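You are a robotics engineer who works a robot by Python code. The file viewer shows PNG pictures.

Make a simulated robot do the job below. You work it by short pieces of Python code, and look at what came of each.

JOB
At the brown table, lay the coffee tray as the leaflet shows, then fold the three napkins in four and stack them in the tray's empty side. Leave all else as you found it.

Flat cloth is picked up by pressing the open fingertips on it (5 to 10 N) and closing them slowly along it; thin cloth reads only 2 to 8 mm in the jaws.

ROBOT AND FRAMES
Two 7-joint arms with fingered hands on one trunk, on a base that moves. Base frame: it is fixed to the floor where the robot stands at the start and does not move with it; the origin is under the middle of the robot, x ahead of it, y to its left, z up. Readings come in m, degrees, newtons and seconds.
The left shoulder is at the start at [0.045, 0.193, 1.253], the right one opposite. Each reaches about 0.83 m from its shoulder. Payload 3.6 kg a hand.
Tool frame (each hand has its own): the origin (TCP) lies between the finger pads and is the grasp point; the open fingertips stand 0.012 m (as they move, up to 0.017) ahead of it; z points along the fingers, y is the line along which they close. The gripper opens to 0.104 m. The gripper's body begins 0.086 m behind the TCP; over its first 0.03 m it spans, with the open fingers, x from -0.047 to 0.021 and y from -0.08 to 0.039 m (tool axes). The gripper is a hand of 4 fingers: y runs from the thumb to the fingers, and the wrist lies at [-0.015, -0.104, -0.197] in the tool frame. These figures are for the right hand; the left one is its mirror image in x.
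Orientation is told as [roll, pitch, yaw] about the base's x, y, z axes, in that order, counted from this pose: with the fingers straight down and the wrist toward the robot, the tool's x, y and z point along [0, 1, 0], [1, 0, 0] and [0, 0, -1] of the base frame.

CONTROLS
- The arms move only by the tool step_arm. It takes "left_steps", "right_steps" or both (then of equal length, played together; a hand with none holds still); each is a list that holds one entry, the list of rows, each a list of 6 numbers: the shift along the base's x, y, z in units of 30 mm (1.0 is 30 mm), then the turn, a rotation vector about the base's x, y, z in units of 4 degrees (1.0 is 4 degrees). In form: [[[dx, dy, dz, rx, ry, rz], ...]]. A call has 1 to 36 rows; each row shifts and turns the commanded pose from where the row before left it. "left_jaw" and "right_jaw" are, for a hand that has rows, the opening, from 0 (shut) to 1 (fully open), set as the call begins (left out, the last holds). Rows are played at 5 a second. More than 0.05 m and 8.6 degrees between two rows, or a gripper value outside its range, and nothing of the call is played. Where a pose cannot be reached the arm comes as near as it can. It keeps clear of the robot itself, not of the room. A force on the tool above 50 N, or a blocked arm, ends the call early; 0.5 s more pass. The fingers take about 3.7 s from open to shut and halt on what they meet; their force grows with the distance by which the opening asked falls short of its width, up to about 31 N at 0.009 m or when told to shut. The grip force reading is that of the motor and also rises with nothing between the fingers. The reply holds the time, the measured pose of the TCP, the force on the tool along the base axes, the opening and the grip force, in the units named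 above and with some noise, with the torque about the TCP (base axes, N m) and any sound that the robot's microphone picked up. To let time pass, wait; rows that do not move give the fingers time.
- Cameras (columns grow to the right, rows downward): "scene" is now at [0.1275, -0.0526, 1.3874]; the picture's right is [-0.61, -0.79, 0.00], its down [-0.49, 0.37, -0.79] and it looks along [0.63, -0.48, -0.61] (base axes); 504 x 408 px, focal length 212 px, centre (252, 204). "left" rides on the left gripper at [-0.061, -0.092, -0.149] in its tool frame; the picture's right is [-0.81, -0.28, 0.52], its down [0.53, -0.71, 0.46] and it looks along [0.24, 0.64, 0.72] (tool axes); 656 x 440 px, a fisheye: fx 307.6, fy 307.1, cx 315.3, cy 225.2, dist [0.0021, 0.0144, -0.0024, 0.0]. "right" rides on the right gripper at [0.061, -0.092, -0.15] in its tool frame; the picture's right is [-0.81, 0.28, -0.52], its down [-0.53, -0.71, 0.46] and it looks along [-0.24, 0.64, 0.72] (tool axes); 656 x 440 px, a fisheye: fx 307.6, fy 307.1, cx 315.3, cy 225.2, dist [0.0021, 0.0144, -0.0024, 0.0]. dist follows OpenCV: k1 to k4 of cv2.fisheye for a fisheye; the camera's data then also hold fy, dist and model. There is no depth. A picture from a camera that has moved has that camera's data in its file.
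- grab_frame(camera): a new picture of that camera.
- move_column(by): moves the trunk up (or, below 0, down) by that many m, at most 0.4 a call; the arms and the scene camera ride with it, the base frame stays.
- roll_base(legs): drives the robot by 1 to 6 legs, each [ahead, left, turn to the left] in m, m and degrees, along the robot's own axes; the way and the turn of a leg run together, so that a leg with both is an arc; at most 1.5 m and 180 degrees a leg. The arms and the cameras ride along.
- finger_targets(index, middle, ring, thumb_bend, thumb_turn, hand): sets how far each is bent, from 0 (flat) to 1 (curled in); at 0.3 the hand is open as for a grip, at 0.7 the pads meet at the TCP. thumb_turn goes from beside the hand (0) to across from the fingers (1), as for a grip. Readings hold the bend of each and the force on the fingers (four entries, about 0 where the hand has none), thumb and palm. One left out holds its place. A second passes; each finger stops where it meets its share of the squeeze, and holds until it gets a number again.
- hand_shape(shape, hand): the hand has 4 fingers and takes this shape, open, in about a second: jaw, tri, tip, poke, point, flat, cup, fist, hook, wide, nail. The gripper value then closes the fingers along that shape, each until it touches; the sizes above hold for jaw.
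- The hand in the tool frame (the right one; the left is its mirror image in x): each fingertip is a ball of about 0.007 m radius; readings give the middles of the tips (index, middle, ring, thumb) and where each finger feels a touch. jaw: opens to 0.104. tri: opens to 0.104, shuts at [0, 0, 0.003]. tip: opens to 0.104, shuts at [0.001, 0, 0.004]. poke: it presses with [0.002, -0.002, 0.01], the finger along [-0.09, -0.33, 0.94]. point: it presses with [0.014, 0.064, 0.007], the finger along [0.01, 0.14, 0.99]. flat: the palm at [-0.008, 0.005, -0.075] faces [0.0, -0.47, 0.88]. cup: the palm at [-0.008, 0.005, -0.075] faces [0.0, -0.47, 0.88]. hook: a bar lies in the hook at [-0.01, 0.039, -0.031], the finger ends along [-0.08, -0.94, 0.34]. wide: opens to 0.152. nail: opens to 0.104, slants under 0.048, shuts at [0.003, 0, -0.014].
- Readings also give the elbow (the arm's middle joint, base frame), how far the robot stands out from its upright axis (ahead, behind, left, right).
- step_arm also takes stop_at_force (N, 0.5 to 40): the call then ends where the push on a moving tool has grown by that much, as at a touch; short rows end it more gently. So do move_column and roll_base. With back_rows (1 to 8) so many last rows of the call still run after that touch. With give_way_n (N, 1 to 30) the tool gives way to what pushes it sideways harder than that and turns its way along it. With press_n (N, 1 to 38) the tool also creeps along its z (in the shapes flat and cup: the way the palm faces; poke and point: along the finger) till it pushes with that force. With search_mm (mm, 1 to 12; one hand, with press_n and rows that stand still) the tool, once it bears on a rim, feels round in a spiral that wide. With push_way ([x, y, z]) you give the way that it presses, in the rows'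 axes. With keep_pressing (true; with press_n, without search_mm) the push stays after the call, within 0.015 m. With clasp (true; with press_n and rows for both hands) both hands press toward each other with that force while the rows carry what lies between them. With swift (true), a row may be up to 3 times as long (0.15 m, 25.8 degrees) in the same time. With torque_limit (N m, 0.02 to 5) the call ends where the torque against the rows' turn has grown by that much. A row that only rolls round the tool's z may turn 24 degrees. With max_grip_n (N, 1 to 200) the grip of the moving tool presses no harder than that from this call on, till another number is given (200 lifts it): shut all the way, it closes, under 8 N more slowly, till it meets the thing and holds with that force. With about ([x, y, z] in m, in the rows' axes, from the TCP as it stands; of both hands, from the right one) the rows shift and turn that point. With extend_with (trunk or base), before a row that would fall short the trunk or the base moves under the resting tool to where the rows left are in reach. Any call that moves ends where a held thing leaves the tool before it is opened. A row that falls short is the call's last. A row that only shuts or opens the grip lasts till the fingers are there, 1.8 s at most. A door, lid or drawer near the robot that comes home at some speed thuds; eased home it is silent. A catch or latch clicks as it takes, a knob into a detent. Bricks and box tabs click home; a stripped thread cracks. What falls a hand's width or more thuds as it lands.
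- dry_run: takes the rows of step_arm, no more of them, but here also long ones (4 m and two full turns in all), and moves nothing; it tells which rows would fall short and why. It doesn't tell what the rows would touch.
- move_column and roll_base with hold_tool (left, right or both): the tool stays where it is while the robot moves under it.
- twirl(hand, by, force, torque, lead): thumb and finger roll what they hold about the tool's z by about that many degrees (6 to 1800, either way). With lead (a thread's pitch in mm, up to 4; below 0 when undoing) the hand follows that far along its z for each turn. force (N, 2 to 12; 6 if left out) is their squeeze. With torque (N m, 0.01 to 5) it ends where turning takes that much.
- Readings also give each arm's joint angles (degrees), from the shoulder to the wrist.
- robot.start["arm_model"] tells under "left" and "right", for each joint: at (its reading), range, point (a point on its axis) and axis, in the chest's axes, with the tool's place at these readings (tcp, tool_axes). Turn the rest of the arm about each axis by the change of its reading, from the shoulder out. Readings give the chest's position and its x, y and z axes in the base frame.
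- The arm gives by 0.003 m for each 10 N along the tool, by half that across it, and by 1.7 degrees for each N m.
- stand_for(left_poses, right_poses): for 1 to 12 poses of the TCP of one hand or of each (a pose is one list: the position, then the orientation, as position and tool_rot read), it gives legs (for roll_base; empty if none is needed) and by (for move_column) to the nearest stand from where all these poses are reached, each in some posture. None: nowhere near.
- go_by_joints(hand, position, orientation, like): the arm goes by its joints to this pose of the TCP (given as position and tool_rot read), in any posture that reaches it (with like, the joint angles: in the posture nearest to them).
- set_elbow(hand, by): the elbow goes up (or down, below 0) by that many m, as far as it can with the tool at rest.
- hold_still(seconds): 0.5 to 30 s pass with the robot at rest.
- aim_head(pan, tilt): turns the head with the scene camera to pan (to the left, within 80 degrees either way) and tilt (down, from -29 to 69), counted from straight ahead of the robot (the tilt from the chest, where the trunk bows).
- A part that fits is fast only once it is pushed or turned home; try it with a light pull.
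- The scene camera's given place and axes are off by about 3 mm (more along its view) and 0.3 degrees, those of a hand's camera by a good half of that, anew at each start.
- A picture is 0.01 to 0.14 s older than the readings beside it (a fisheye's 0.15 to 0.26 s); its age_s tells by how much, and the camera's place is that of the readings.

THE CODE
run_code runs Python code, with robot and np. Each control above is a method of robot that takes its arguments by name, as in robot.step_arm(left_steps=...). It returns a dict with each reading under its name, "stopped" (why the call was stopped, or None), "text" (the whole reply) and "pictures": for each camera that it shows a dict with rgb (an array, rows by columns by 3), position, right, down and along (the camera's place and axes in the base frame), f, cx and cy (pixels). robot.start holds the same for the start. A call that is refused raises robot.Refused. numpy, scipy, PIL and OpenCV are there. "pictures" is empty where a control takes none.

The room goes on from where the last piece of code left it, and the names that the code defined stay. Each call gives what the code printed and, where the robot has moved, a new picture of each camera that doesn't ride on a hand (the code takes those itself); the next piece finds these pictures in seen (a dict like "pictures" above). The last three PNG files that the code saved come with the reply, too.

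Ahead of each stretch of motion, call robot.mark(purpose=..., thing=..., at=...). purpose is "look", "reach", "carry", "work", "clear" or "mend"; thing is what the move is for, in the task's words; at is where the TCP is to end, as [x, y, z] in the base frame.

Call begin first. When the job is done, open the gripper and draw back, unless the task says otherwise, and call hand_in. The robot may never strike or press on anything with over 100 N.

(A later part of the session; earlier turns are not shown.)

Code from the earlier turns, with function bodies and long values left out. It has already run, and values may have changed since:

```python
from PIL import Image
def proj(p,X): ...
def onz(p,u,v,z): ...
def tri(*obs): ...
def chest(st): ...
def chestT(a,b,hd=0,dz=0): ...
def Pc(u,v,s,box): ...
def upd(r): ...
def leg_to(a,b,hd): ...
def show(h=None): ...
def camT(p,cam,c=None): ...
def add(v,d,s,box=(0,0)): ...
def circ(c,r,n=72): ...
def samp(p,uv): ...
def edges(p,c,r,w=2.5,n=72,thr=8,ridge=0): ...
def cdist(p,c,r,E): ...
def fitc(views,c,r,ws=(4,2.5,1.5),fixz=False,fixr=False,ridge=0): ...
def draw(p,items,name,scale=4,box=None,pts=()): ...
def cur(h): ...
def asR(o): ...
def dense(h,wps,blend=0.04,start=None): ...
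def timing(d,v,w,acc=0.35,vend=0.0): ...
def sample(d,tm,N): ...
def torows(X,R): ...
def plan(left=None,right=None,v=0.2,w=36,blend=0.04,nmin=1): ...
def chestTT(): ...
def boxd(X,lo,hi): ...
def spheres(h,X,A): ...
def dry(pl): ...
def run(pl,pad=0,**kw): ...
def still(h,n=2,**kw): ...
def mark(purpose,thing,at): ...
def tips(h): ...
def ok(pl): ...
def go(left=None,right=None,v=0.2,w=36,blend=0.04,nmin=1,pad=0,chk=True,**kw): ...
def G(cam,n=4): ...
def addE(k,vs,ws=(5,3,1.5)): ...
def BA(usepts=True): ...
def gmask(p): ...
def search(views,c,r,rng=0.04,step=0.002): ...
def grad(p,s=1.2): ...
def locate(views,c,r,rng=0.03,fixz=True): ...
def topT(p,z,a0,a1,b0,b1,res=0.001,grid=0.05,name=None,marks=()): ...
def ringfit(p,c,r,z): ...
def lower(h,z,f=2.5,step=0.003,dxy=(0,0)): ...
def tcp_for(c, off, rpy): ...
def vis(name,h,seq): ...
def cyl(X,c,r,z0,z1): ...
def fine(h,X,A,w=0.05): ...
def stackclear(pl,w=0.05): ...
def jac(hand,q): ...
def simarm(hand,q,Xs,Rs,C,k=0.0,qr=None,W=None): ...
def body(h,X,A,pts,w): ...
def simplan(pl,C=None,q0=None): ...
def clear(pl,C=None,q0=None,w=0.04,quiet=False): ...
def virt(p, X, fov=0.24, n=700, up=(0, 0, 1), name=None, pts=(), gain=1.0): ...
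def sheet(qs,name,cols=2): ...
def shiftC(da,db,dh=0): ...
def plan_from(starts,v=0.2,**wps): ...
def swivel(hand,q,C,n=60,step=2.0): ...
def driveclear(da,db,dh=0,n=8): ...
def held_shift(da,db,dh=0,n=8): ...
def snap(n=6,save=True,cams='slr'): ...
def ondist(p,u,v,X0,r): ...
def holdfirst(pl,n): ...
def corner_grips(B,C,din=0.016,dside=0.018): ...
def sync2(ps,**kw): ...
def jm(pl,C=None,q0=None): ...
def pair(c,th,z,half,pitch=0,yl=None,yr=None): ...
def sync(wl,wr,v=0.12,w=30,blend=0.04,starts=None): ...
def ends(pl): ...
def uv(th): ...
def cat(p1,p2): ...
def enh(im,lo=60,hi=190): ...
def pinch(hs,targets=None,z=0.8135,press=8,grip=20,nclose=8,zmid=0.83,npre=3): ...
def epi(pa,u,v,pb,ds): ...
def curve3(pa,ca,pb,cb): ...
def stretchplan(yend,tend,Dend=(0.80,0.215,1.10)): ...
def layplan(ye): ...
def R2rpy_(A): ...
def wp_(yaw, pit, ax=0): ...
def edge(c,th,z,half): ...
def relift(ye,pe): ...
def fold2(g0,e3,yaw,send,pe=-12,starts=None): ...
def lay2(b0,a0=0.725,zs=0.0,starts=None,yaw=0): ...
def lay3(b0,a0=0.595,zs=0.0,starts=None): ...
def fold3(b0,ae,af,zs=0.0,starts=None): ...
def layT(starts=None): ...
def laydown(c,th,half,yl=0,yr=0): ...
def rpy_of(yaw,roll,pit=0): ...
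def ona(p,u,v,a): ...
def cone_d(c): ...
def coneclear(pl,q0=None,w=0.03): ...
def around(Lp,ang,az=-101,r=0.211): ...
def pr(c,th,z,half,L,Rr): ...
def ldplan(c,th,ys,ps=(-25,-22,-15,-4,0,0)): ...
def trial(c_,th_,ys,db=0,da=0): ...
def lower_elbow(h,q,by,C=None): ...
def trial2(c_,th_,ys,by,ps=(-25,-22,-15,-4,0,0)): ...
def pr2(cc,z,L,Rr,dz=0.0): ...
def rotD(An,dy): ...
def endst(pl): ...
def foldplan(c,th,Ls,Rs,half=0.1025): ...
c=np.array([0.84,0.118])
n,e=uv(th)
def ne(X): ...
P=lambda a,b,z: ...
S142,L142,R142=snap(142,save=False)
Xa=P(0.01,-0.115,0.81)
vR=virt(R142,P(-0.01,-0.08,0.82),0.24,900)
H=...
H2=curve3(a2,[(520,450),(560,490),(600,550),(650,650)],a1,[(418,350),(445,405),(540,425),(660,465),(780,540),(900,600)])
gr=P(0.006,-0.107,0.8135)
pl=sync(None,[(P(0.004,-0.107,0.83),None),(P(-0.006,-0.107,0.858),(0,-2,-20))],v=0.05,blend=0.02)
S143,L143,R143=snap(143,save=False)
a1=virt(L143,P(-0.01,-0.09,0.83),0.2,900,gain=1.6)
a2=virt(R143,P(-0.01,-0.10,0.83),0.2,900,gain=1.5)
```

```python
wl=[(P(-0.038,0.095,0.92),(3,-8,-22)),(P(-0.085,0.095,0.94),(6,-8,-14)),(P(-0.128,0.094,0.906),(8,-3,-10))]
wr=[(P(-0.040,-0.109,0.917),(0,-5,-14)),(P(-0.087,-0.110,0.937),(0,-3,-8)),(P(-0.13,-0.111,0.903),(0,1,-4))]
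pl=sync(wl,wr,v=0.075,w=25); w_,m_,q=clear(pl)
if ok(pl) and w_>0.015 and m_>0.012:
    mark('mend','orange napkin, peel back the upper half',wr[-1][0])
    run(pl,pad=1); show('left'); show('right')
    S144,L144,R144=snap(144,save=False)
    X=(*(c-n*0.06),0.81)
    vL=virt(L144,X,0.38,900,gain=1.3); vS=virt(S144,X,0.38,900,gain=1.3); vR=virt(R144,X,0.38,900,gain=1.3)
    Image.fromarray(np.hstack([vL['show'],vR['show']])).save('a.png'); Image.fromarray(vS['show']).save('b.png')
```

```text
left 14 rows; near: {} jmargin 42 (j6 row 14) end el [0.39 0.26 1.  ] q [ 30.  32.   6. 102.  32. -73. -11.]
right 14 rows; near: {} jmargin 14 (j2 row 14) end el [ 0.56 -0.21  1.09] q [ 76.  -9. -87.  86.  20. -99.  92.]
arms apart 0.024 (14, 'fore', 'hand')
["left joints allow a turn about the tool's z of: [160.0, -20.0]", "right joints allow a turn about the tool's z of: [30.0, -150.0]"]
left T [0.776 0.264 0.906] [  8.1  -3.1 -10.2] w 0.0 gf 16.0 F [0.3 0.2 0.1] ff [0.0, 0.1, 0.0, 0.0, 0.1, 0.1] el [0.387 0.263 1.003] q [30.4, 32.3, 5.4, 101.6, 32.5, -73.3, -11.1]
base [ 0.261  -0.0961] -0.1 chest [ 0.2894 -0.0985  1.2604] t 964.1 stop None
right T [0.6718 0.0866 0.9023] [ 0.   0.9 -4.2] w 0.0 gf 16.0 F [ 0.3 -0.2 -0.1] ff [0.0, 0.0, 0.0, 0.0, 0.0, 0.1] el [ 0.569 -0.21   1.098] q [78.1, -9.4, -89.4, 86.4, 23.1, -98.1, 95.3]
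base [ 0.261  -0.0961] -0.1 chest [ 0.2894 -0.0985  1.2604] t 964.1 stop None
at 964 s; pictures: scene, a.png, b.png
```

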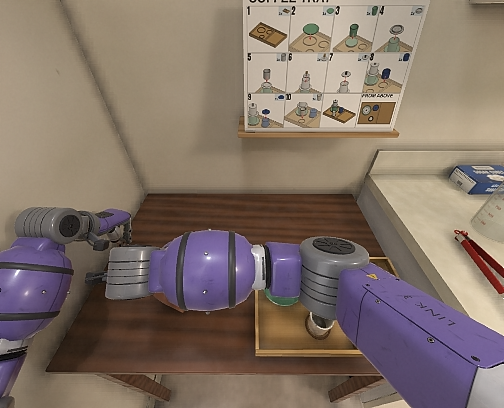

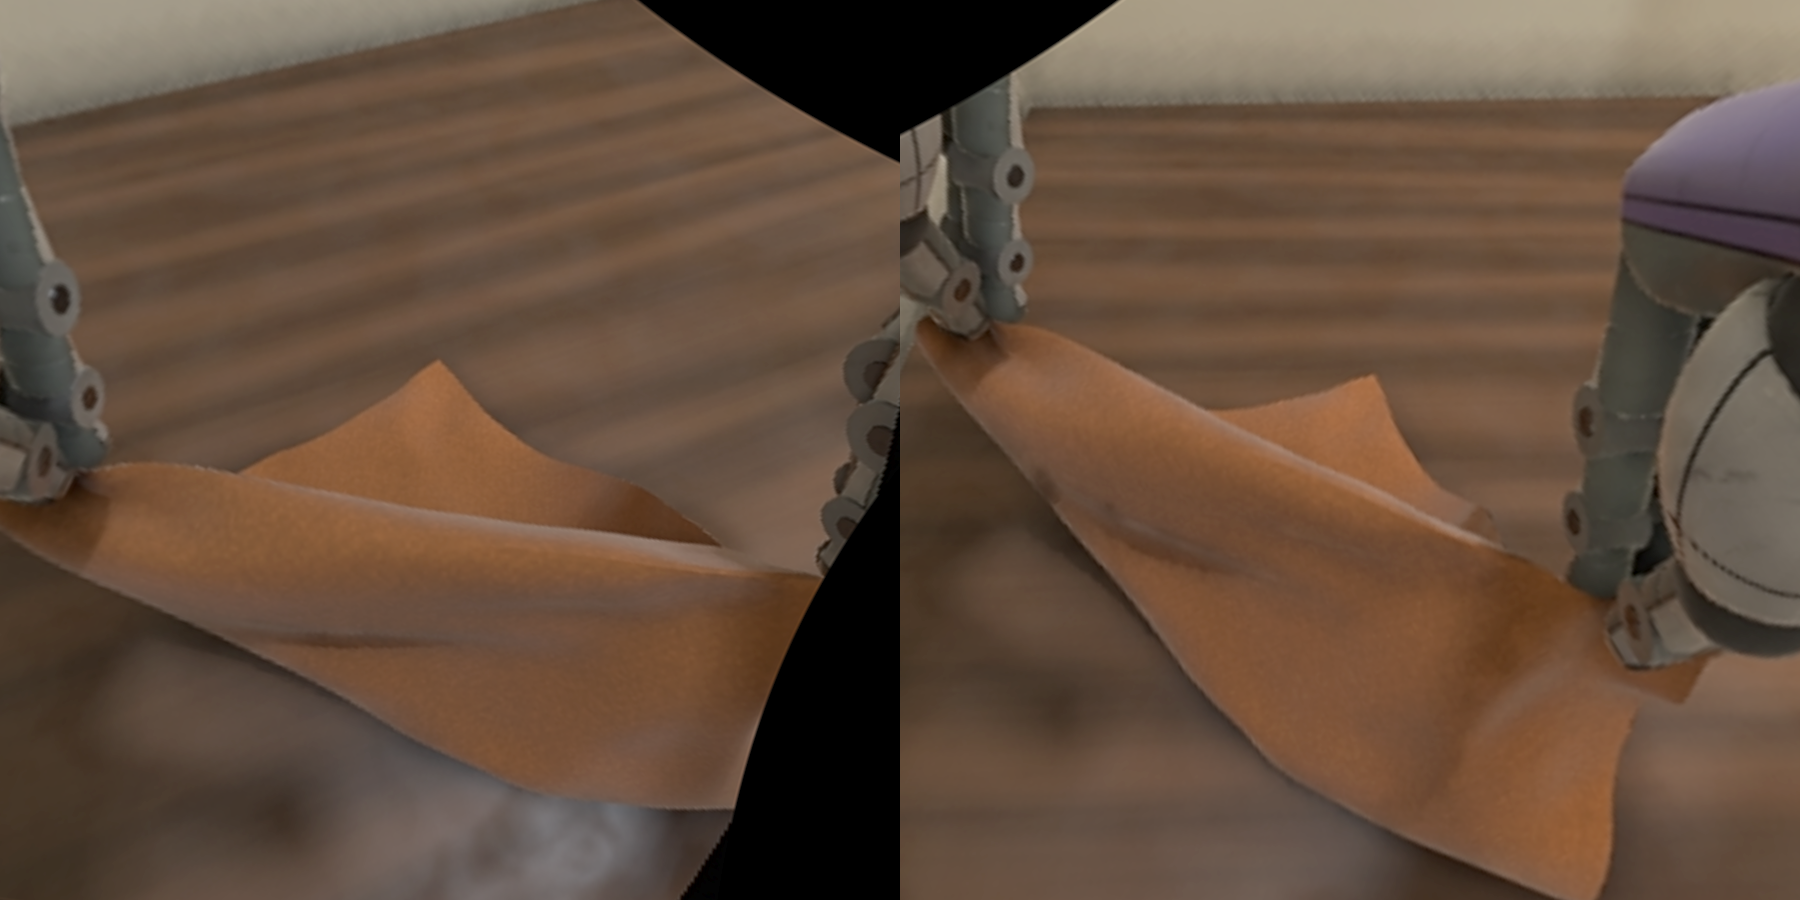

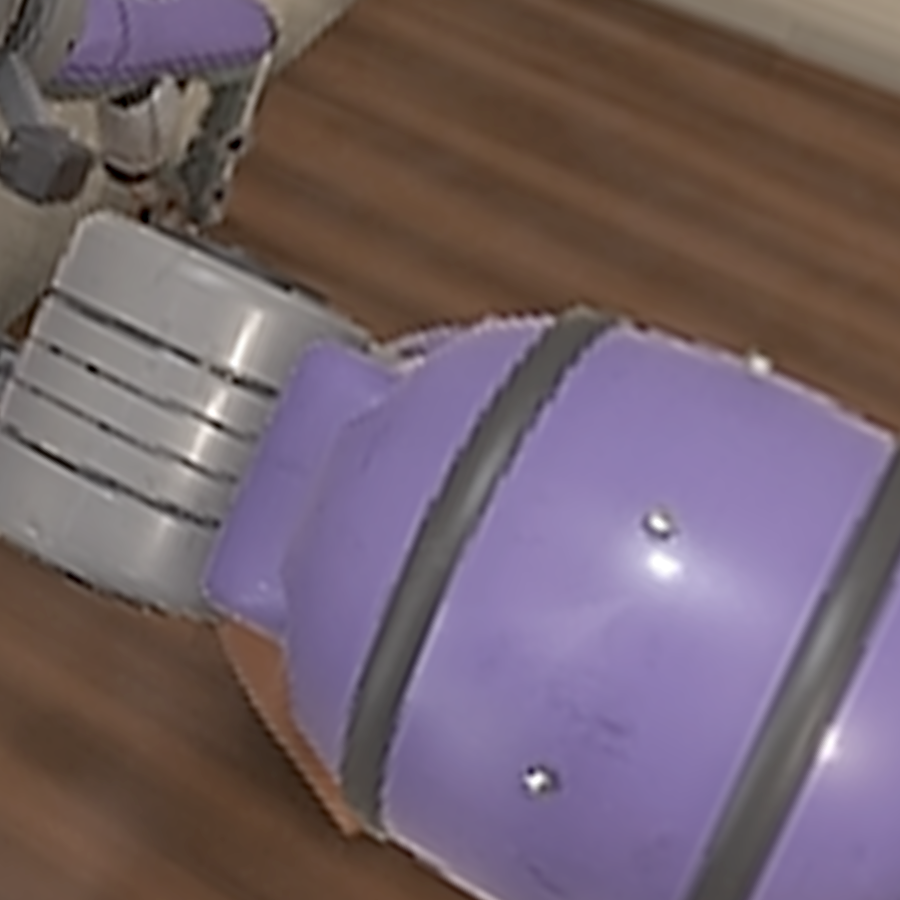

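```python
B_,r_=tri((vL,438,360),(vR,475,375)); print('B',B_.round(4),r_,ne(B_))
print('side L',[onz(vL,u,v,0.804)[:2].round(3).tolist() for u,v in [(438,360),(400,392),(320,436),(242,470)]])
print('side R',[onz(vR,u,v,0.804)[:2].round(3).tolist() for u,v in [(475,375),(420,392),(360,407),(312,410)]])
print('far L',[onz(vL,u,v,0.804)[:2].round(3).tolist() for u,v in [(480,410),(545,455),(630,482),(720,545)]])
print('far R',[onz(vR,u,v,0.804)[:2].round(3).tolist() for u,v in [(495,425),(525,470),(590,508),(600,540)]])
H=curve3(vL,[(480,410),(545,455),(590,470),(630,482),(680,515)],vR,[(475,375),(495,425),(525,470),(590,508),(602,545)])
print('near L',[onz(vL,u,v,0.81)[:2].round(3).tolist() for u,v in [(250,650),(330,692),(430,745),(530,790),(640,806),(735,808)]])
print('near R',[onz(vR,u,v,0.81)[:2].round(3).tolist() for u,v in [(160,510),(230,595),(300,690),(380,772),(520,842),(690,899)]])
Image.fromarray(np.vstack([L144['rgb'],R144['rgb']])).resize((1312,1760)).save('b.png')
```

```text
B [0.8372 0.1344 0.8058] [0.0006, 0.0006] [-0.0106  0.0128  0.8058]
side L [[0.839, 0.133], [0.828, 0.156], [0.819, 0.197], [0.815, 0.232]]
side R [[0.838, 0.135], [0.828, 0.161], [0.819, 0.188], [0.818, 0.21]]
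far L [[0.806, 0.126], [0.774, 0.11], [0.748, 0.082], [0.71, 0.064]]
far R [[0.807, 0.127], [0.781, 0.116], [0.761, 0.092], [0.745, 0.09]]
(480, 410) [495. 424.] [0.8017 0.1282 0.8104] [0.0, 0.0]
(545, 455) [519. 461.] [0.7559 0.1239 0.8418] [0.0, 0.0]
(590, 470) [503. 436.] [0.7222 0.1354 0.8955] [0.0, 0.0]
(630, 482) [492. 418.] [0.7057 0.1406 0.9219] [0.0, 0.0]
(680, 515) [501. 434.] [0.6927 0.1399 0.931 ] [0.0, 0.0]
near L [[0.738, 0.245], [0.714, 0.223], [0.686, 0.197], [0.661, 0.172], [0.644, 0.141], [0.632, 0.114]]
near R [[0.761, 0.264], [0.722, 0.23], [0.686, 0.201], [0.659, 0.174], [0.638, 0.132], [0.622, 0.085]]
at 964 s; pictures: b.png
```

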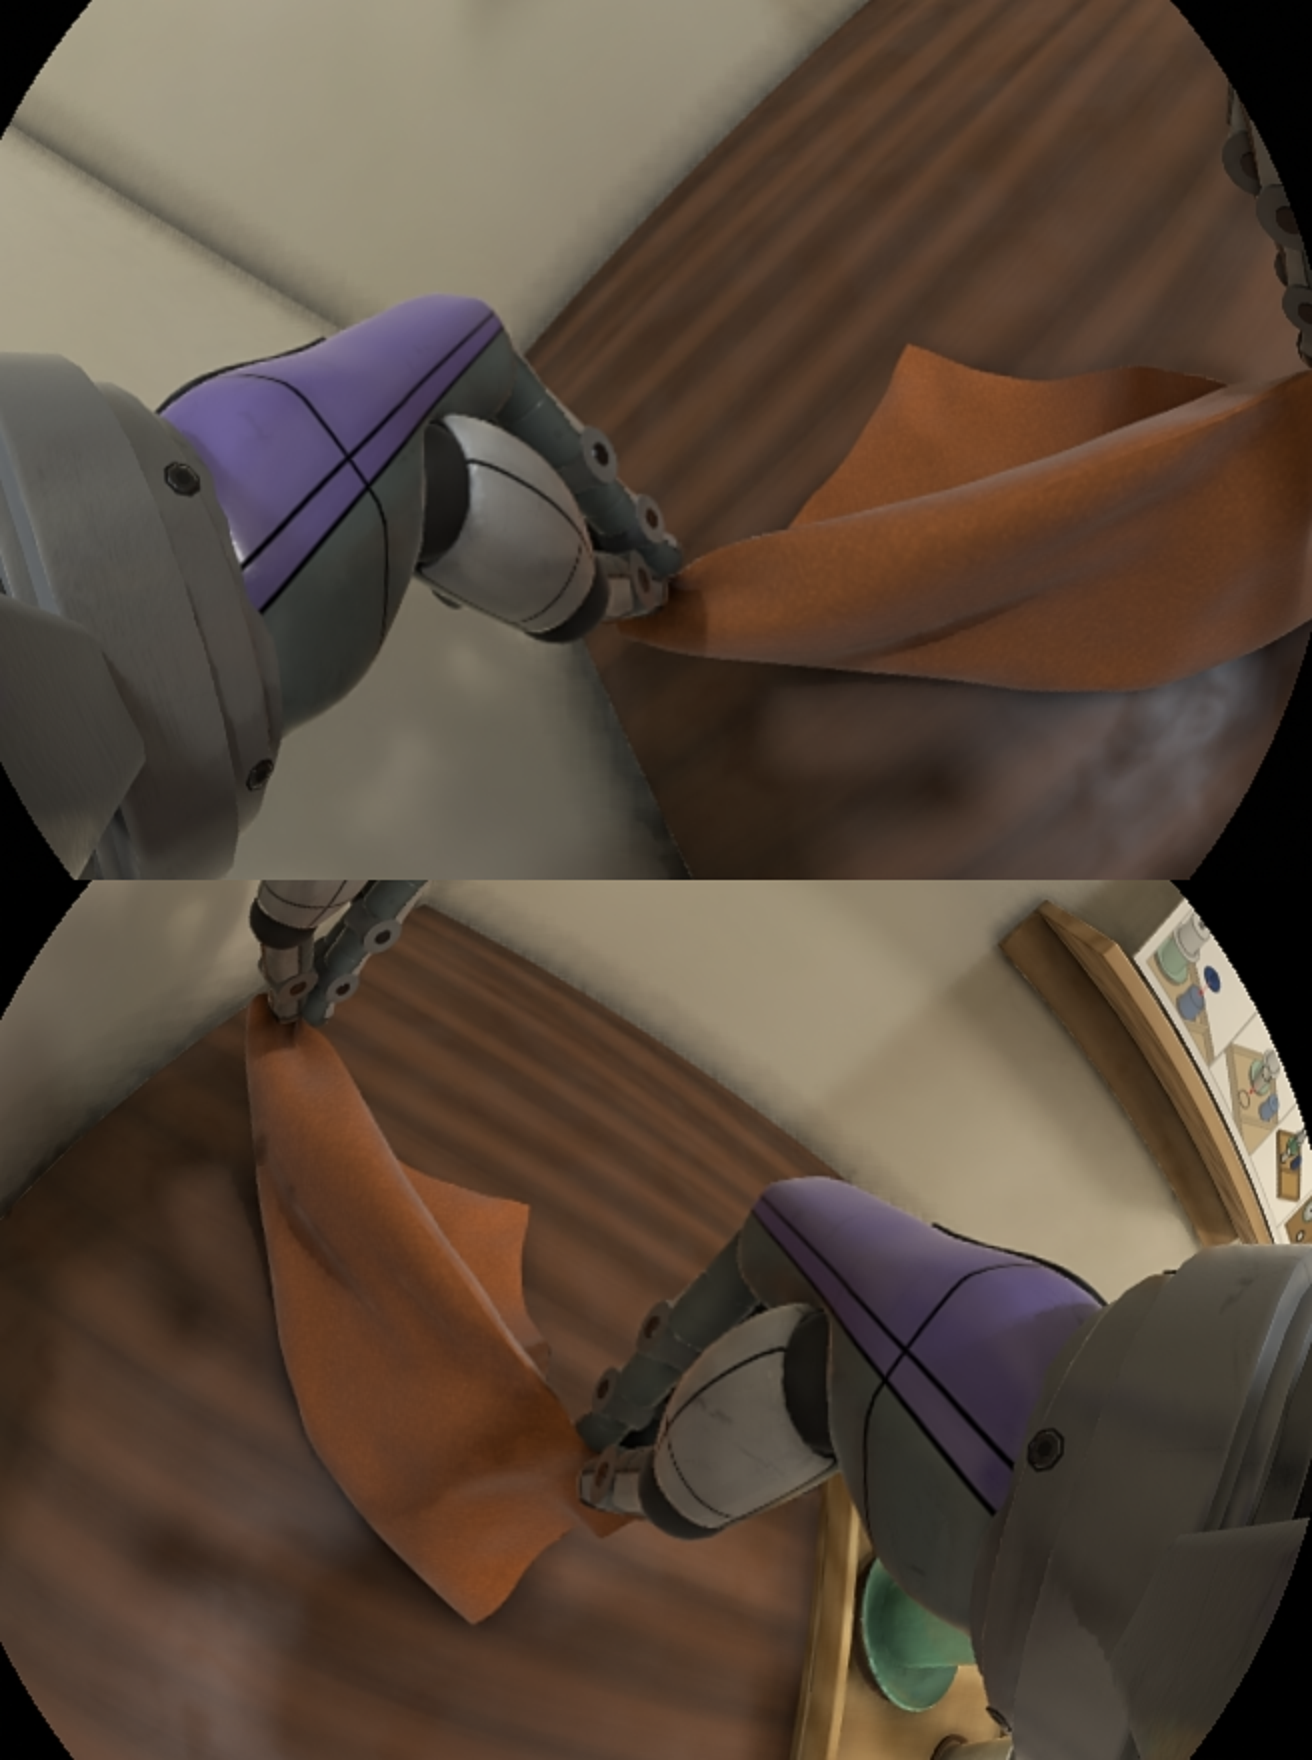

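```python
for yr in (-22,-30):
    wl=[((0.752,0.218,0.915),(6,-3,-18)),((0.745,0.18,0.908),(4,-3,-24)),((0.748,0.148,0.897),(2,-3,-30))]
    wr=[((0.638,0.052,0.903),(0,3,-12)),((0.655,0.008,0.862),(0,6,yr+5)),((0.668,-0.024,0.826),(0,8,yr))]
    pl=sync(wl,wr,v=0.06,w=25,blend=0.03); w_,m_,q=clear(pl); print(ok(pl))
    print(np.linalg.norm(pl['left'][0]-pl['right'][0],axis=1).round(3))
    pf=sync([((0.785,0.135,0.86),(0,2,-38)),((0.805,0.127,0.823),(0,8,-45))],None,starts=endst(pl)); clear(pf,q0=q)
```

```text
left 16 rows; near: {} jmargin 34 (j4 row 11) end el [0.38 0.25 0.99] q [ 29.  30.  -1. 108.  44. -76. -19.]
right 16 rows; near: {'tray': (0.022, 16, 'fing')} jmargin 8 (j6 row 6) end el [ 0.55 -0.3   1.05] q [ 69.   6. -88.  93.  23. -99. 106.]
arms apart 0.009 (9, 'hand', 'hand')
True
[0.206 0.205 0.204 0.204 0.203 0.202 0.201 0.2   0.2   0.199 0.199 0.199 0.2   0.2   0.201 0.202 0.203]
left 6 rows; near: {} jmargin 36 (j4 row 0) end el [0.47 0.21 1.02] q [ 49.  24. -16.  74.  47. -75. -39.]
arms apart 0.032 (2, 'hand', 'hand')
left 16 rows; near: {} jmargin 34 (j4 row 11) end el [0.38 0.25 0.99] q [ 29.  30.  -1. 108.  44. -76. -19.]
right 16 rows; near: {'tray': (0.018, 16, 'fing')} jmargin 7 (j6 row 7) end el [ 0.55 -0.28  1.05] q [  68.    4.  -86.   91.   22. -103.  111.]
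arms apart 0.0 (9, 'hand', 'hand')
True
[0.206 0.205 0.204 0.204 0.203 0.202 0.201 0.2   0.2   0.199 0.199 0.199 0.2   0.2   0.201 0.202 0.203]
left 6 rows; near: {} jmargin 36 (j4 row 0) end el [0.47 0.21 1.02] q [ 49.  24. -16.  74.  47. -75. -39.]
arms apart 0.025 (2, 'hand', 'hand')
at 964 s; pictures: scene
```

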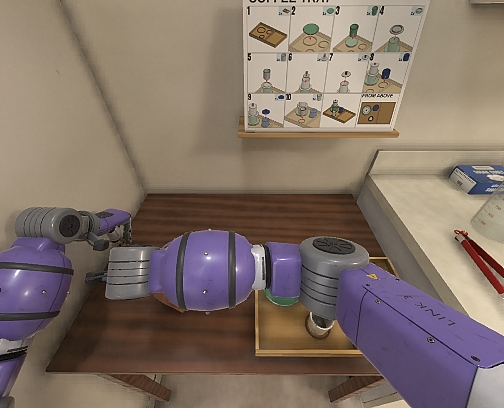

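```python
wl=[((0.752,0.218,0.915),(2,-3,-24)),((0.745,0.18,0.908),(-2,-2,-33)),((0.748,0.148,0.897),(-3,-2,-38))]
wr=[((0.638,0.052,0.903),(-5,4,-9)),((0.655,0.008,0.862),(-7,7,-15)),((0.668,-0.022,0.826),(-6,9,-22))]
pl=sync(wl,wr,v=0.06,w=25,blend=0.03); w_,m_,q=clear(pl)
pf=sync([((0.785,0.135,0.86),(0,2,-40)),((0.805,0.127,0.823),(0,8,-45))],None,starts=endst(pl)); clear(pf,q0=q)
if ok(pl) and w_>0.012 and m_>0.02:
    mark('mend','orange napkin, lay the doubled right end',wr[-1][0])
    run(pl,pad=1); show('left'); show('right')
    S145,L145,R145=snap(145,save=False)
    X=(0.72,0.10,0.81)
    vL=virt(L145,X,0.38,900,gain=1.3); vS=virt(S145,X,0.38,900,gain=1.3); vR=virt(R145,X,0.38,900,gain=1.3)
    Image.fromarray(np.hstack([vL['show'],vS['show']])).save('a.png'); Image.fromarray(np.vstack([L145['rgb'],R145['rgb']])).resize((1312,1760)).save('b.png')
```

```text
left 16 rows; near: {} jmargin 36 (j6 row 13) end el [0.4  0.26 1.  ] q [ 33.  31.  -2. 101.  55. -79. -27.]
right 16 rows; near: {'tray': (0.027, 16, 'fing')} jmargin 7 (j6 row 6) end el [ 0.56 -0.27  1.06] q [  71.    2.  -88.   88.   26. -102.  102.]
arms apart 0.024 (7, 'hand', 'hand')
left 6 rows; near: {} jmargin 36 (j6 row 0) end el [0.47 0.21 1.02] q [ 48.  24. -16.  74.  46. -75. -39.]
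arms apart 0.027 (4, 'hand', 'hand')
["left joints allow a turn about the tool's z of: [160.0, -70.0]", "right joints allow a turn about the tool's z of: [70.0, -170.0]"]
left T [0.748  0.1473 0.8965] [ -3.1  -1.8 -37.7] w 0.0 gf 15.7 F [-0.1  0.1 -0.3] ff [0.0, 0.1, 0.0, 0.1, 0.0, 0.0] el [0.401 0.254 1.001] q [33.2, 30.7, -1.4, 100.8, 54.1, -79.8, -27.2]
base [ 0.261  -0.0961] -0.1 chest [ 0.2894 -0.0983  1.2607] t 967.7 stop None
right T [ 0.6683 -0.0221  0.8259] [ -6.    8.9 -22. ] w 0.0 gf 15.9 F [ 0.4  0.1 -0.1] ff [0.0, 0.0, 0.0, 0.0, 0.0, 0.1] el [ 0.556 -0.274  1.062] q [70.9, 2.4, -87.9, 87.6, 26.2, -101.5, 102.3]
base [ 0.261  -0.0961] -0.1 chest [ 0.2894 -0.0983  1.2607] t 967.7 stop None
at 968 s; pictures: scene, a.png, b.png
```

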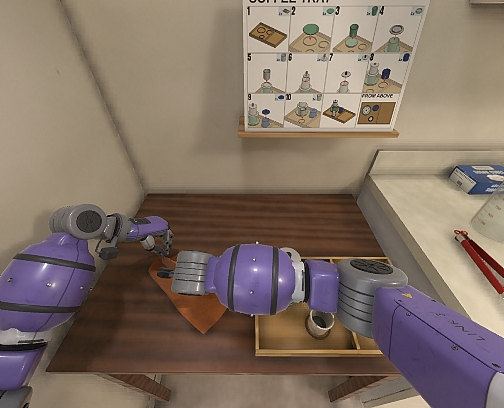

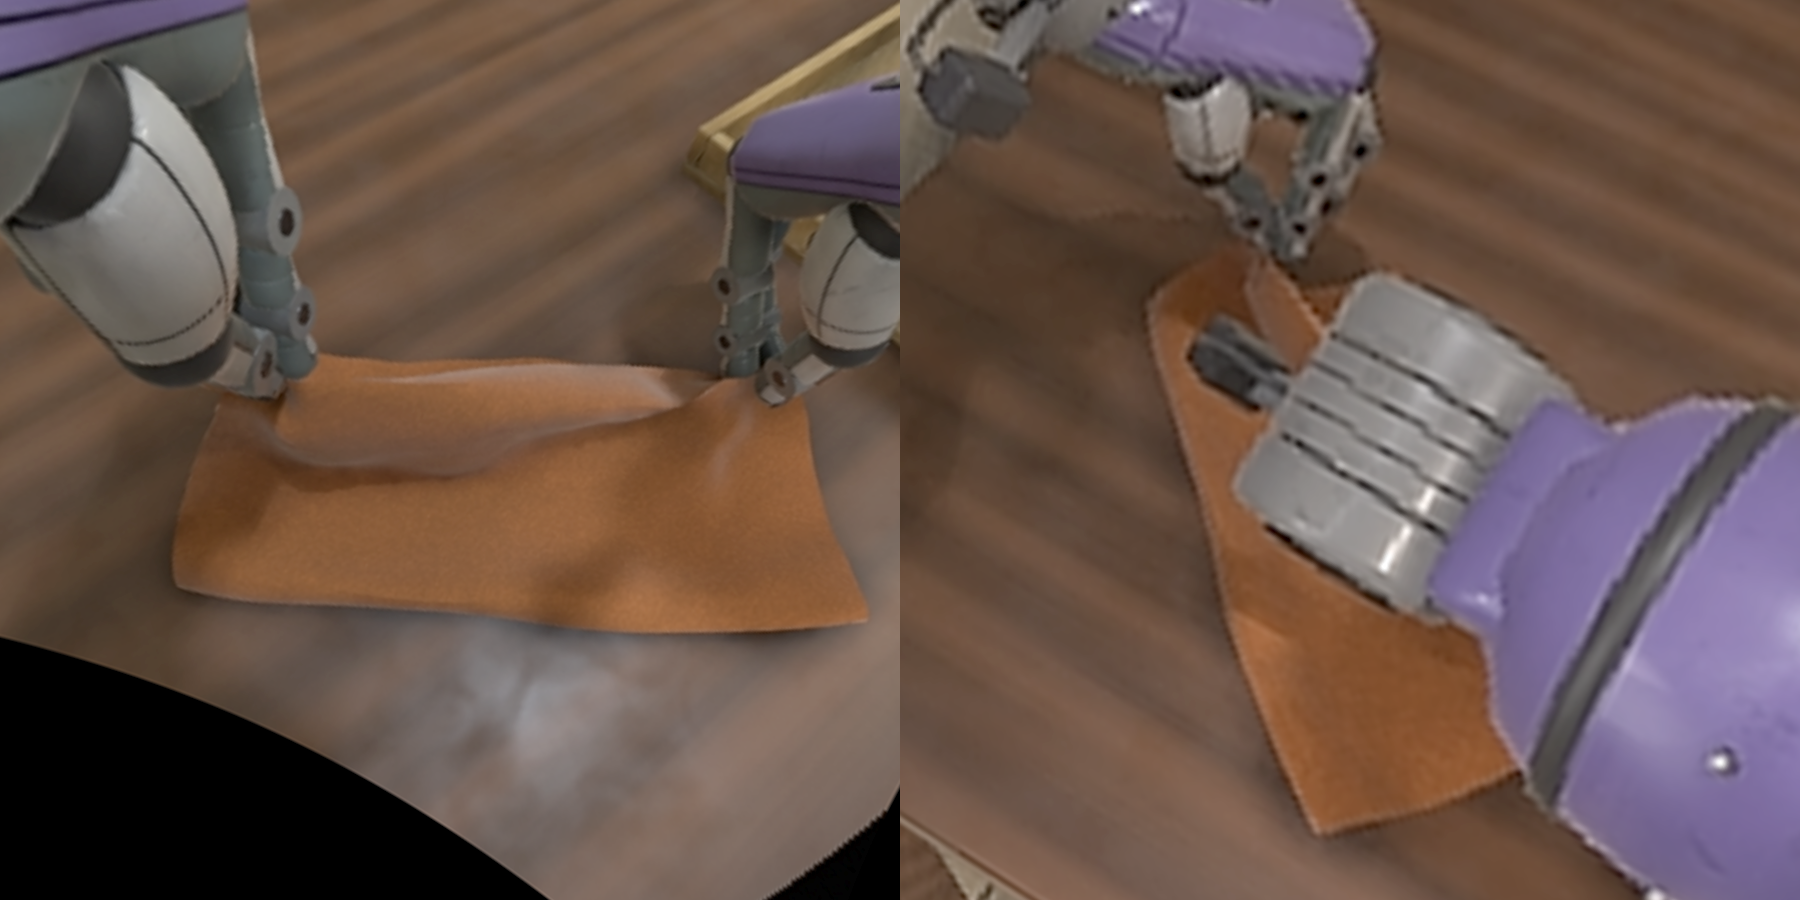

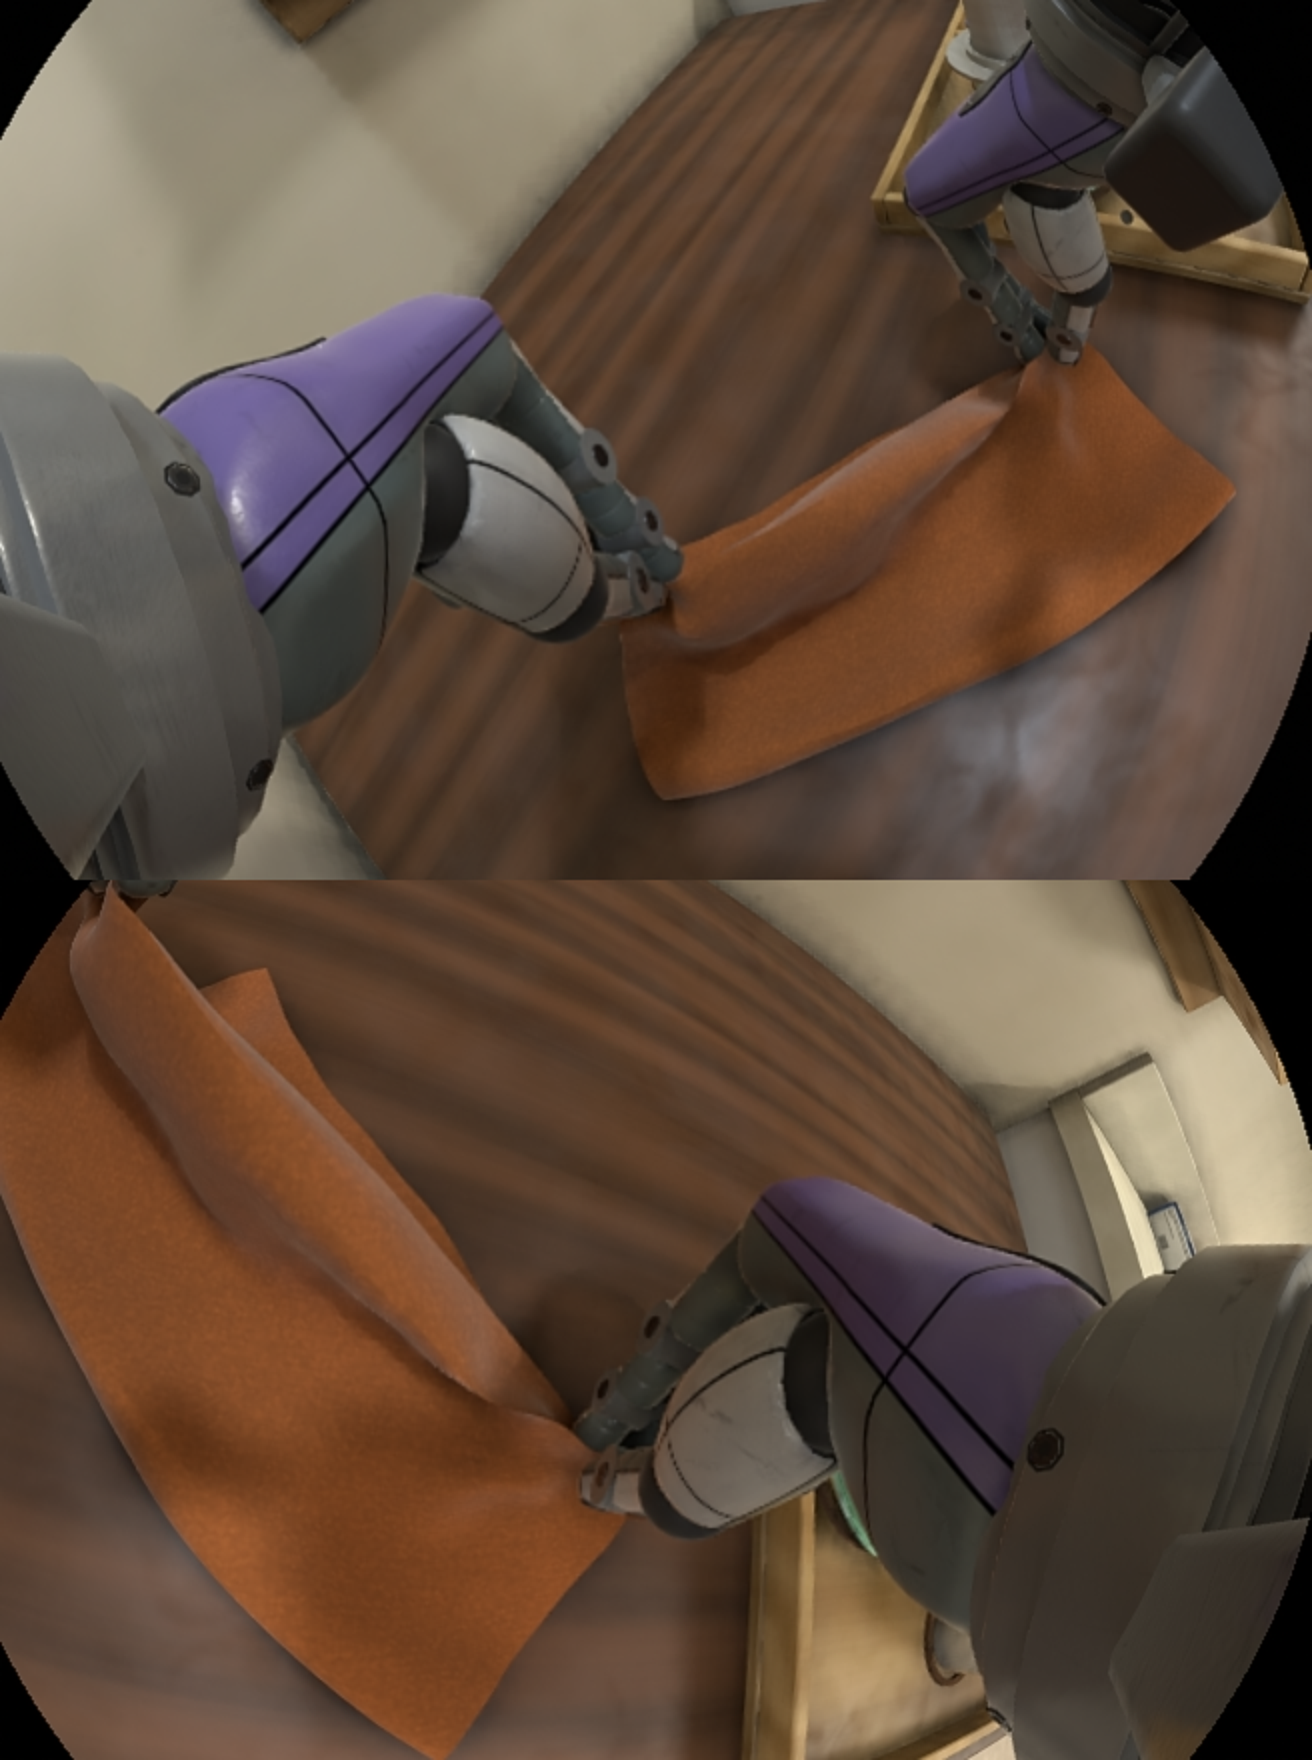

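```python
Bp=onz(R145,267/2,(968-880)/2,0.805); print('B',Bp.round(4))
hemp=[onz(R145,u/2,(v-880)/2,0.806) for u,v in [(267,968),(290,1030),(340,1105),(420,1205),(470,1300)]]; print([h[:2].round(3).tolist() for h in hemp])
print('side',onz(R145,203/2,(990-880)/2,0.804).round(3), onz(vS,400,290,0.804).round(3),onz(vS,460,282,0.804).round(3))
fold=[onz(vL,u,v,0.81) for u,v in [(180,588),(260,603),(450,613),(620,632),(750,632),(866,620)]]; print([h[:2].round(3).tolist() for h in fold])
foldS=[onz(vS,u,v,0.81) for u,v in [(248,315),(280,440),(310,540),(340,640),(420,833)]]; print([h[:2].round(3).tolist() for h in foldS])
print('rside',[onz(vL,u,v,0.81)[:2].round(3).tolist() for u,v in [(866,620),(830,520),(812,470),(805,400)]])
th=-49; n,e=uv(th); c=np.array([0.74,0.05])
print('B',ne(Bp)); print('hem',[ne(h)[:2].tolist() for h in hemp]); print('fold',[ne(h)[:2].tolist() for h in fold]); print('foldS',[ne(h)[:2].tolist() for h in foldS]); print(ne(cur('left')[0]),ne(cur('right')[0]))
```

```text
B [0.8173 0.1337 0.805 ]
[[0.816, 0.133], [0.79, 0.112], [0.765, 0.084], [0.737, 0.047], [0.71, 0.024]]
side [0.797 0.151 0.804] [0.785 0.167 0.804] [0.804 0.147 0.804]
[[0.737, 0.218], [0.713, 0.196], [0.667, 0.141], [0.622, 0.095], [0.593, 0.056], [0.57, 0.018]]
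[[0.733, 0.215], [0.686, 0.164], [0.653, 0.125], [0.622, 0.09], [0.572, 0.021]]
rside [[0.57, 0.018], [0.603, -0.003], [0.621, -0.014], [0.645, -0.038]]
B [-0.0124  0.1133  0.805 ]
hem [[-0.0129, 0.1123], [-0.0143, 0.0784], [-0.0091, 0.0411], [0.0003, -0.0039], [-0.0005, -0.0397]]
fold [[-0.1285, 0.1076], [-0.1277, 0.0756], [-0.1167, 0.0041], [-0.1107, -0.0595], [-0.1009, -0.107], [-0.0876, -0.1498]]
foldS [[-0.1286, 0.1029], [-0.1212, 0.0341], [-0.1141, -0.0165], [-0.1075, -0.0633], [-0.0881, -0.1457]]
[-0.0682  0.0698  0.8965] [ 0.0074 -0.1014  0.8259]
at 968 s; pictures: none, as the robot has not moved
```

```python
th=-41.5; n,e=uv(th); c=Bp[:2]-e*0.122
P=lambda a,b,z: (*(c+n*a+e*b),z)
print(ne(cur('left')[0]),ne(cur('right')[0]))
r0=ne(cur('right')[0])
wl=[(P(-0.043,0.094,0.862),(-2,3,-39)),(P(-0.025,0.103,0.823),(0,8,-40))]
wr=[(P(r0[0],r0[1]-0.002,0.825),None),(P(r0[0],r0[1]-0.005,0.823),None)]
pl=sync(wl,wr,v=0.06,w=25,blend=0.03); w_,m_,q=clear(pl)
if ok(pl) and w_>0.012 and m_>0.018:
    mark('mend','orange napkin, lay left corner on the lower one',wl[-1][0])
    run(pl,pad=1); show('left'); show('right')
    S146,L146,R146=snap(146,save=False)
    X=P(-0.06,0,0.81)
    vL=virt(L146,X,0.38,900,gain=1.3); vS=virt(S146,X,0.38,900,gain=1.3); vR=virt(R146,X,0.38,900,gain=1.3)
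    Image.fromarray(np.hstack([vL['show'],vS['show']])).save('a.png'); Image.fromarray(vR['show']).save('b.png')
```

```text
[-0.0609  0.0862  0.8965] [-0.0084 -0.0934  0.8259]
left 9 rows; near: {} jmargin 35 (j6 row 0) end el [0.45 0.22 1.01] q [ 43.  25. -13.  81.  44. -76. -33.]
right 9 rows; near: {'tray': (0.022, 8, 'fing')} jmargin 13 (j6 row 5) end el [ 0.55 -0.28  1.06] q [  70.    3.  -88.   89.   26. -101.  103.]
arms apart 0.025 (7, 'hand', 'hand')
["left joints allow a turn about the tool's z of: [60.0, -30.0]", "right joints allow a turn about the tool's z of: [70.0, -170.0]"]
left T [0.7861 0.1361 0.8227] [  0.2   7.8 -40.1] w 0.0 gf 16.2 F [-0.  -0.2 -0.1] ff [0.0, 0.1, 0.1, 0.0, 0.1, 0.0] el [0.449 0.223 1.006] q [43.2, 25.5, -13.4, 81.2, 44.4, -75.3, -32.7]
base [ 0.261  -0.0961] -0.1 chest [ 0.2893 -0.0985  1.2607] t 970.1 stop None
right T [ 0.6647 -0.0251  0.823 ] [ -6.    8.9 -21.9] w 0.0 gf 16.0 F [ 0.4 -0.2 -0.1] ff [0.1, 0.1, 0.1, 0.1, 0.0, 0.0] el [ 0.554 -0.277  1.06 ] q [70.4, 3.0, -88.2, 88.4, 25.8, -101.5, 102.6]
base [ 0.261  -0.0961] -0.1 chest [ 0.2893 -0.0985  1.2607] t 970.1 stop None
at 970 s; pictures: scene, a.png, b.png
```

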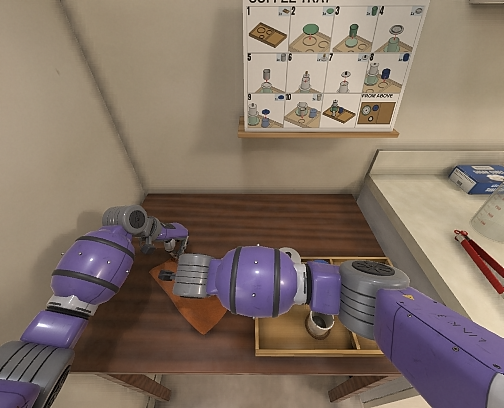

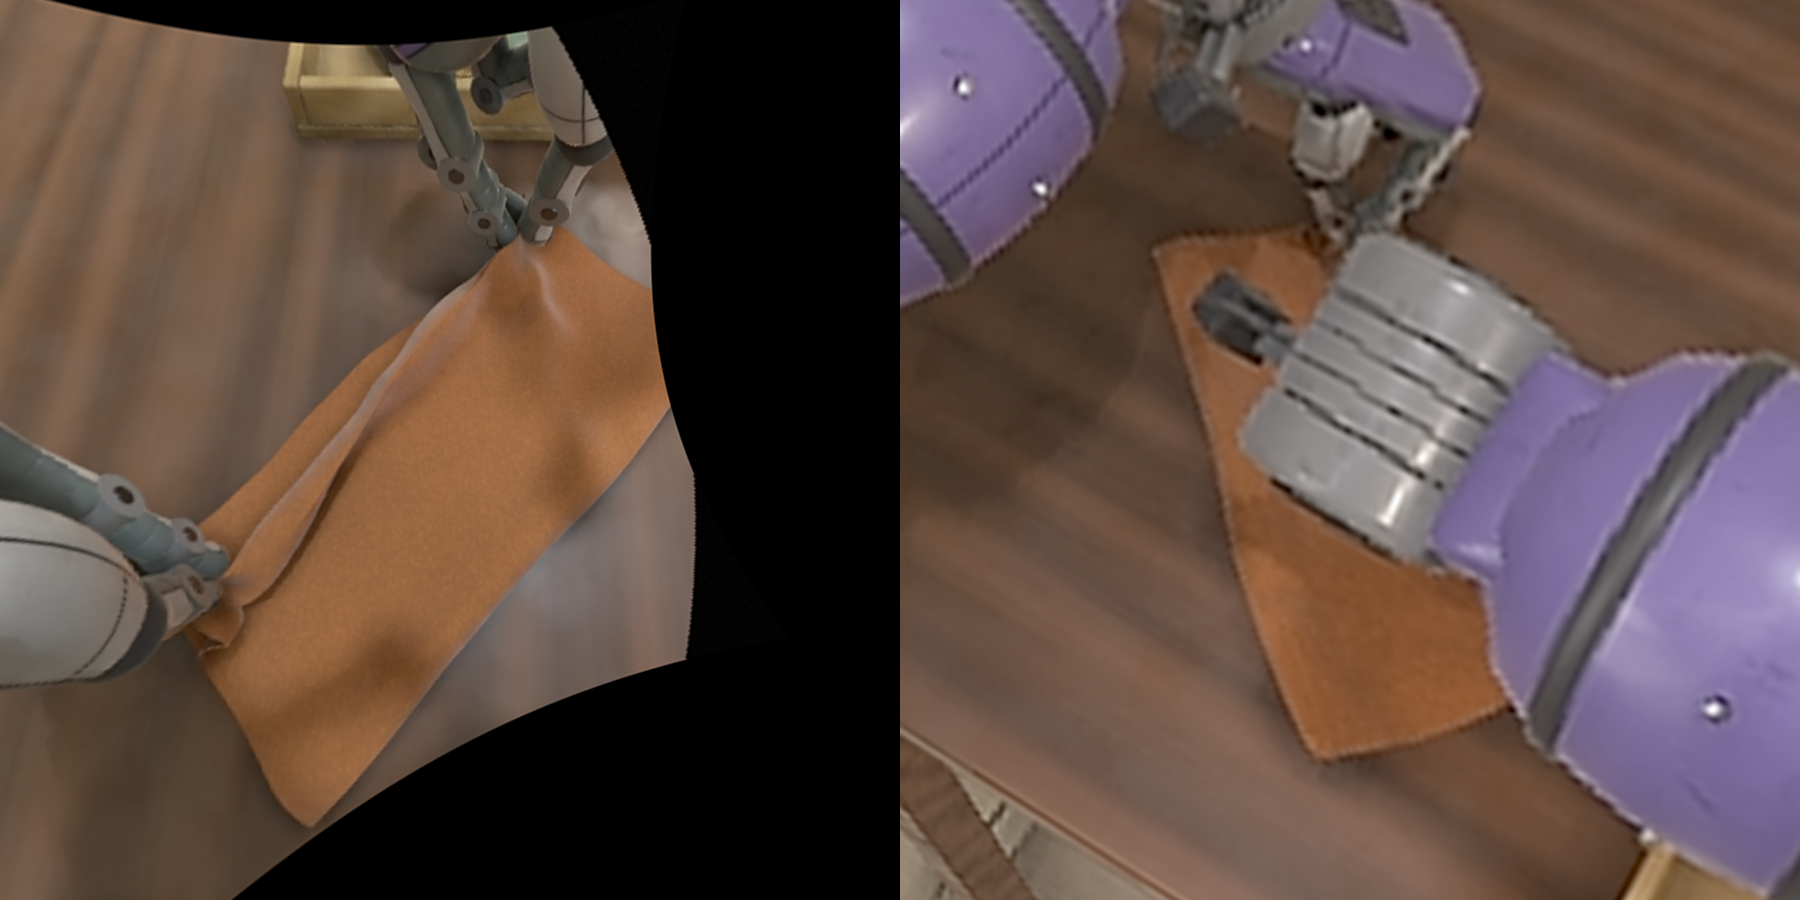

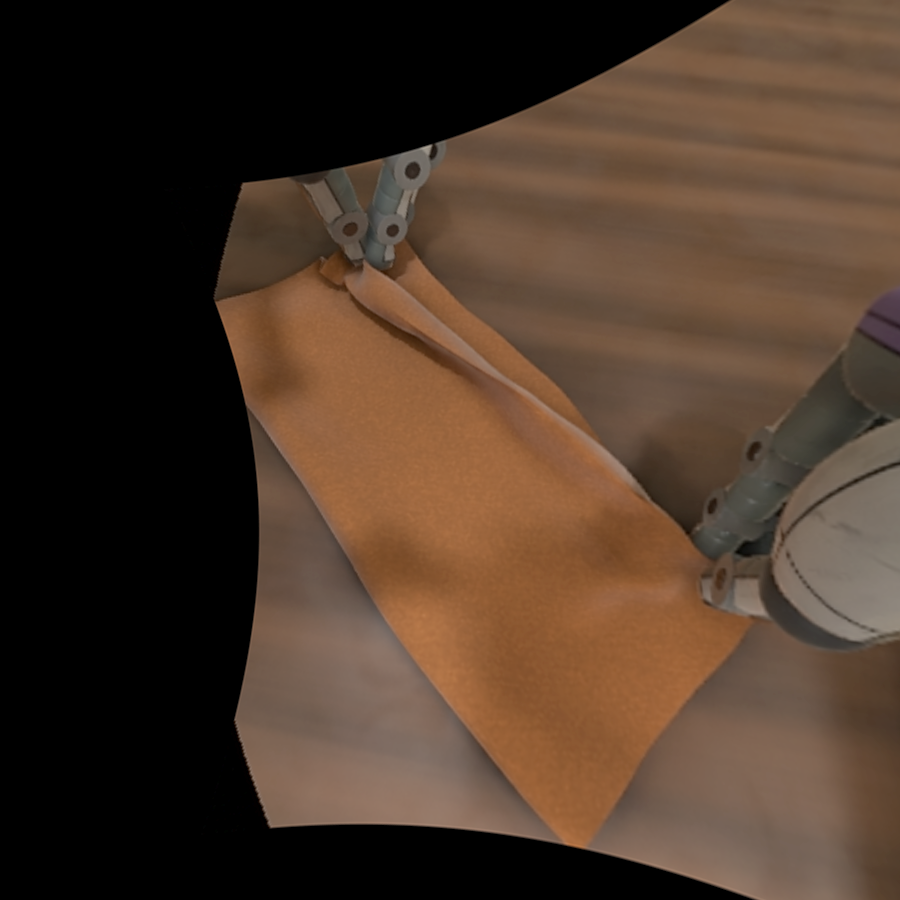

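```python
print('foldS',[ne(onz(vS,u,v,0.81))[:2].round(3).tolist() for u,v in [(255,247),(300,400),(335,550),(380,680),(420,760),(520,740),(605,708)]])
print('foldL',[ne(onz(vL,u,v,0.81))[:2].round(3).tolist() for u,v in [(310,826),(420,700),(540,560),(665,410)]])
print('low hem L',[ne(onz(vL,u,v,0.804))[:2].round(3).tolist() for u,v in [(202,525),(290,430),(370,355),(415,325)]])
print('low hem R',[ne(onz(vR,u,v,0.804))[:2].round(3).tolist() for u,v in [(408,240),(470,315),(560,385),(600,438)]])
print(ne(tri((vL,310,826),(vS,255,247))[0]))
H=curve3(vL,[(240,555),(300,475),(360,405),(410,340),(465,283)],vR,[(370,265),(430,315),(500,372),(560,415),(620,465),(660,505)]); print([ne(x).round(3).tolist() for x in H])
Xd=P(-0.035,0.1,0.82)
a1=virt(L146,Xd,0.1,900,gain=1.6); a2=virt(R146,Xd,0.1,900,gain=1.6)
Image.fromarray(np.hstack([a1['show'],a2['show']])).save('a.png')
```

```text
foldS [[-0.115, 0.129], [-0.115, 0.042], [-0.118, -0.032], [-0.116, -0.092], [-0.11, -0.127], [-0.071, -0.131], [-0.036, -0.128]]
foldL [[-0.114, 0.129], [-0.116, 0.076], [-0.116, 0.009], [-0.116, -0.076]]
low hem L [[-0.005, 0.092], [-0.0, 0.04], [0.0, -0.01], [-0.004, -0.036]]
low hem R [[-0.001, 0.109], [-0.006, 0.051], [0.001, -0.005], [-0.003, -0.035]]
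[-0.1145  0.1289  0.8097]
(240, 555) [384. 276.] [0.7692 0.1271 0.8188] [0.0, 0.0]
(300, 475) [456. 337.] [0.7597 0.0903 0.7933] [0.0, 0.0]
(360, 405) [512. 380.] [0.7325 0.06   0.8042] [0.0, 0.0]
(410, 340) [579. 431.] [0.7112 0.0279 0.8063] [0.0, 0.0]
(465, 283) [644. 489.] [0.6861 0.0036 0.816 ] [0.0, 0.0]
[[-0.032, 0.085, 0.819], [-0.014, 0.051, 0.793], [-0.015, 0.011, 0.804], [-0.009, -0.028, 0.806], [-0.012, -0.062, 0.816]]
at 970 s; pictures: a.png
```

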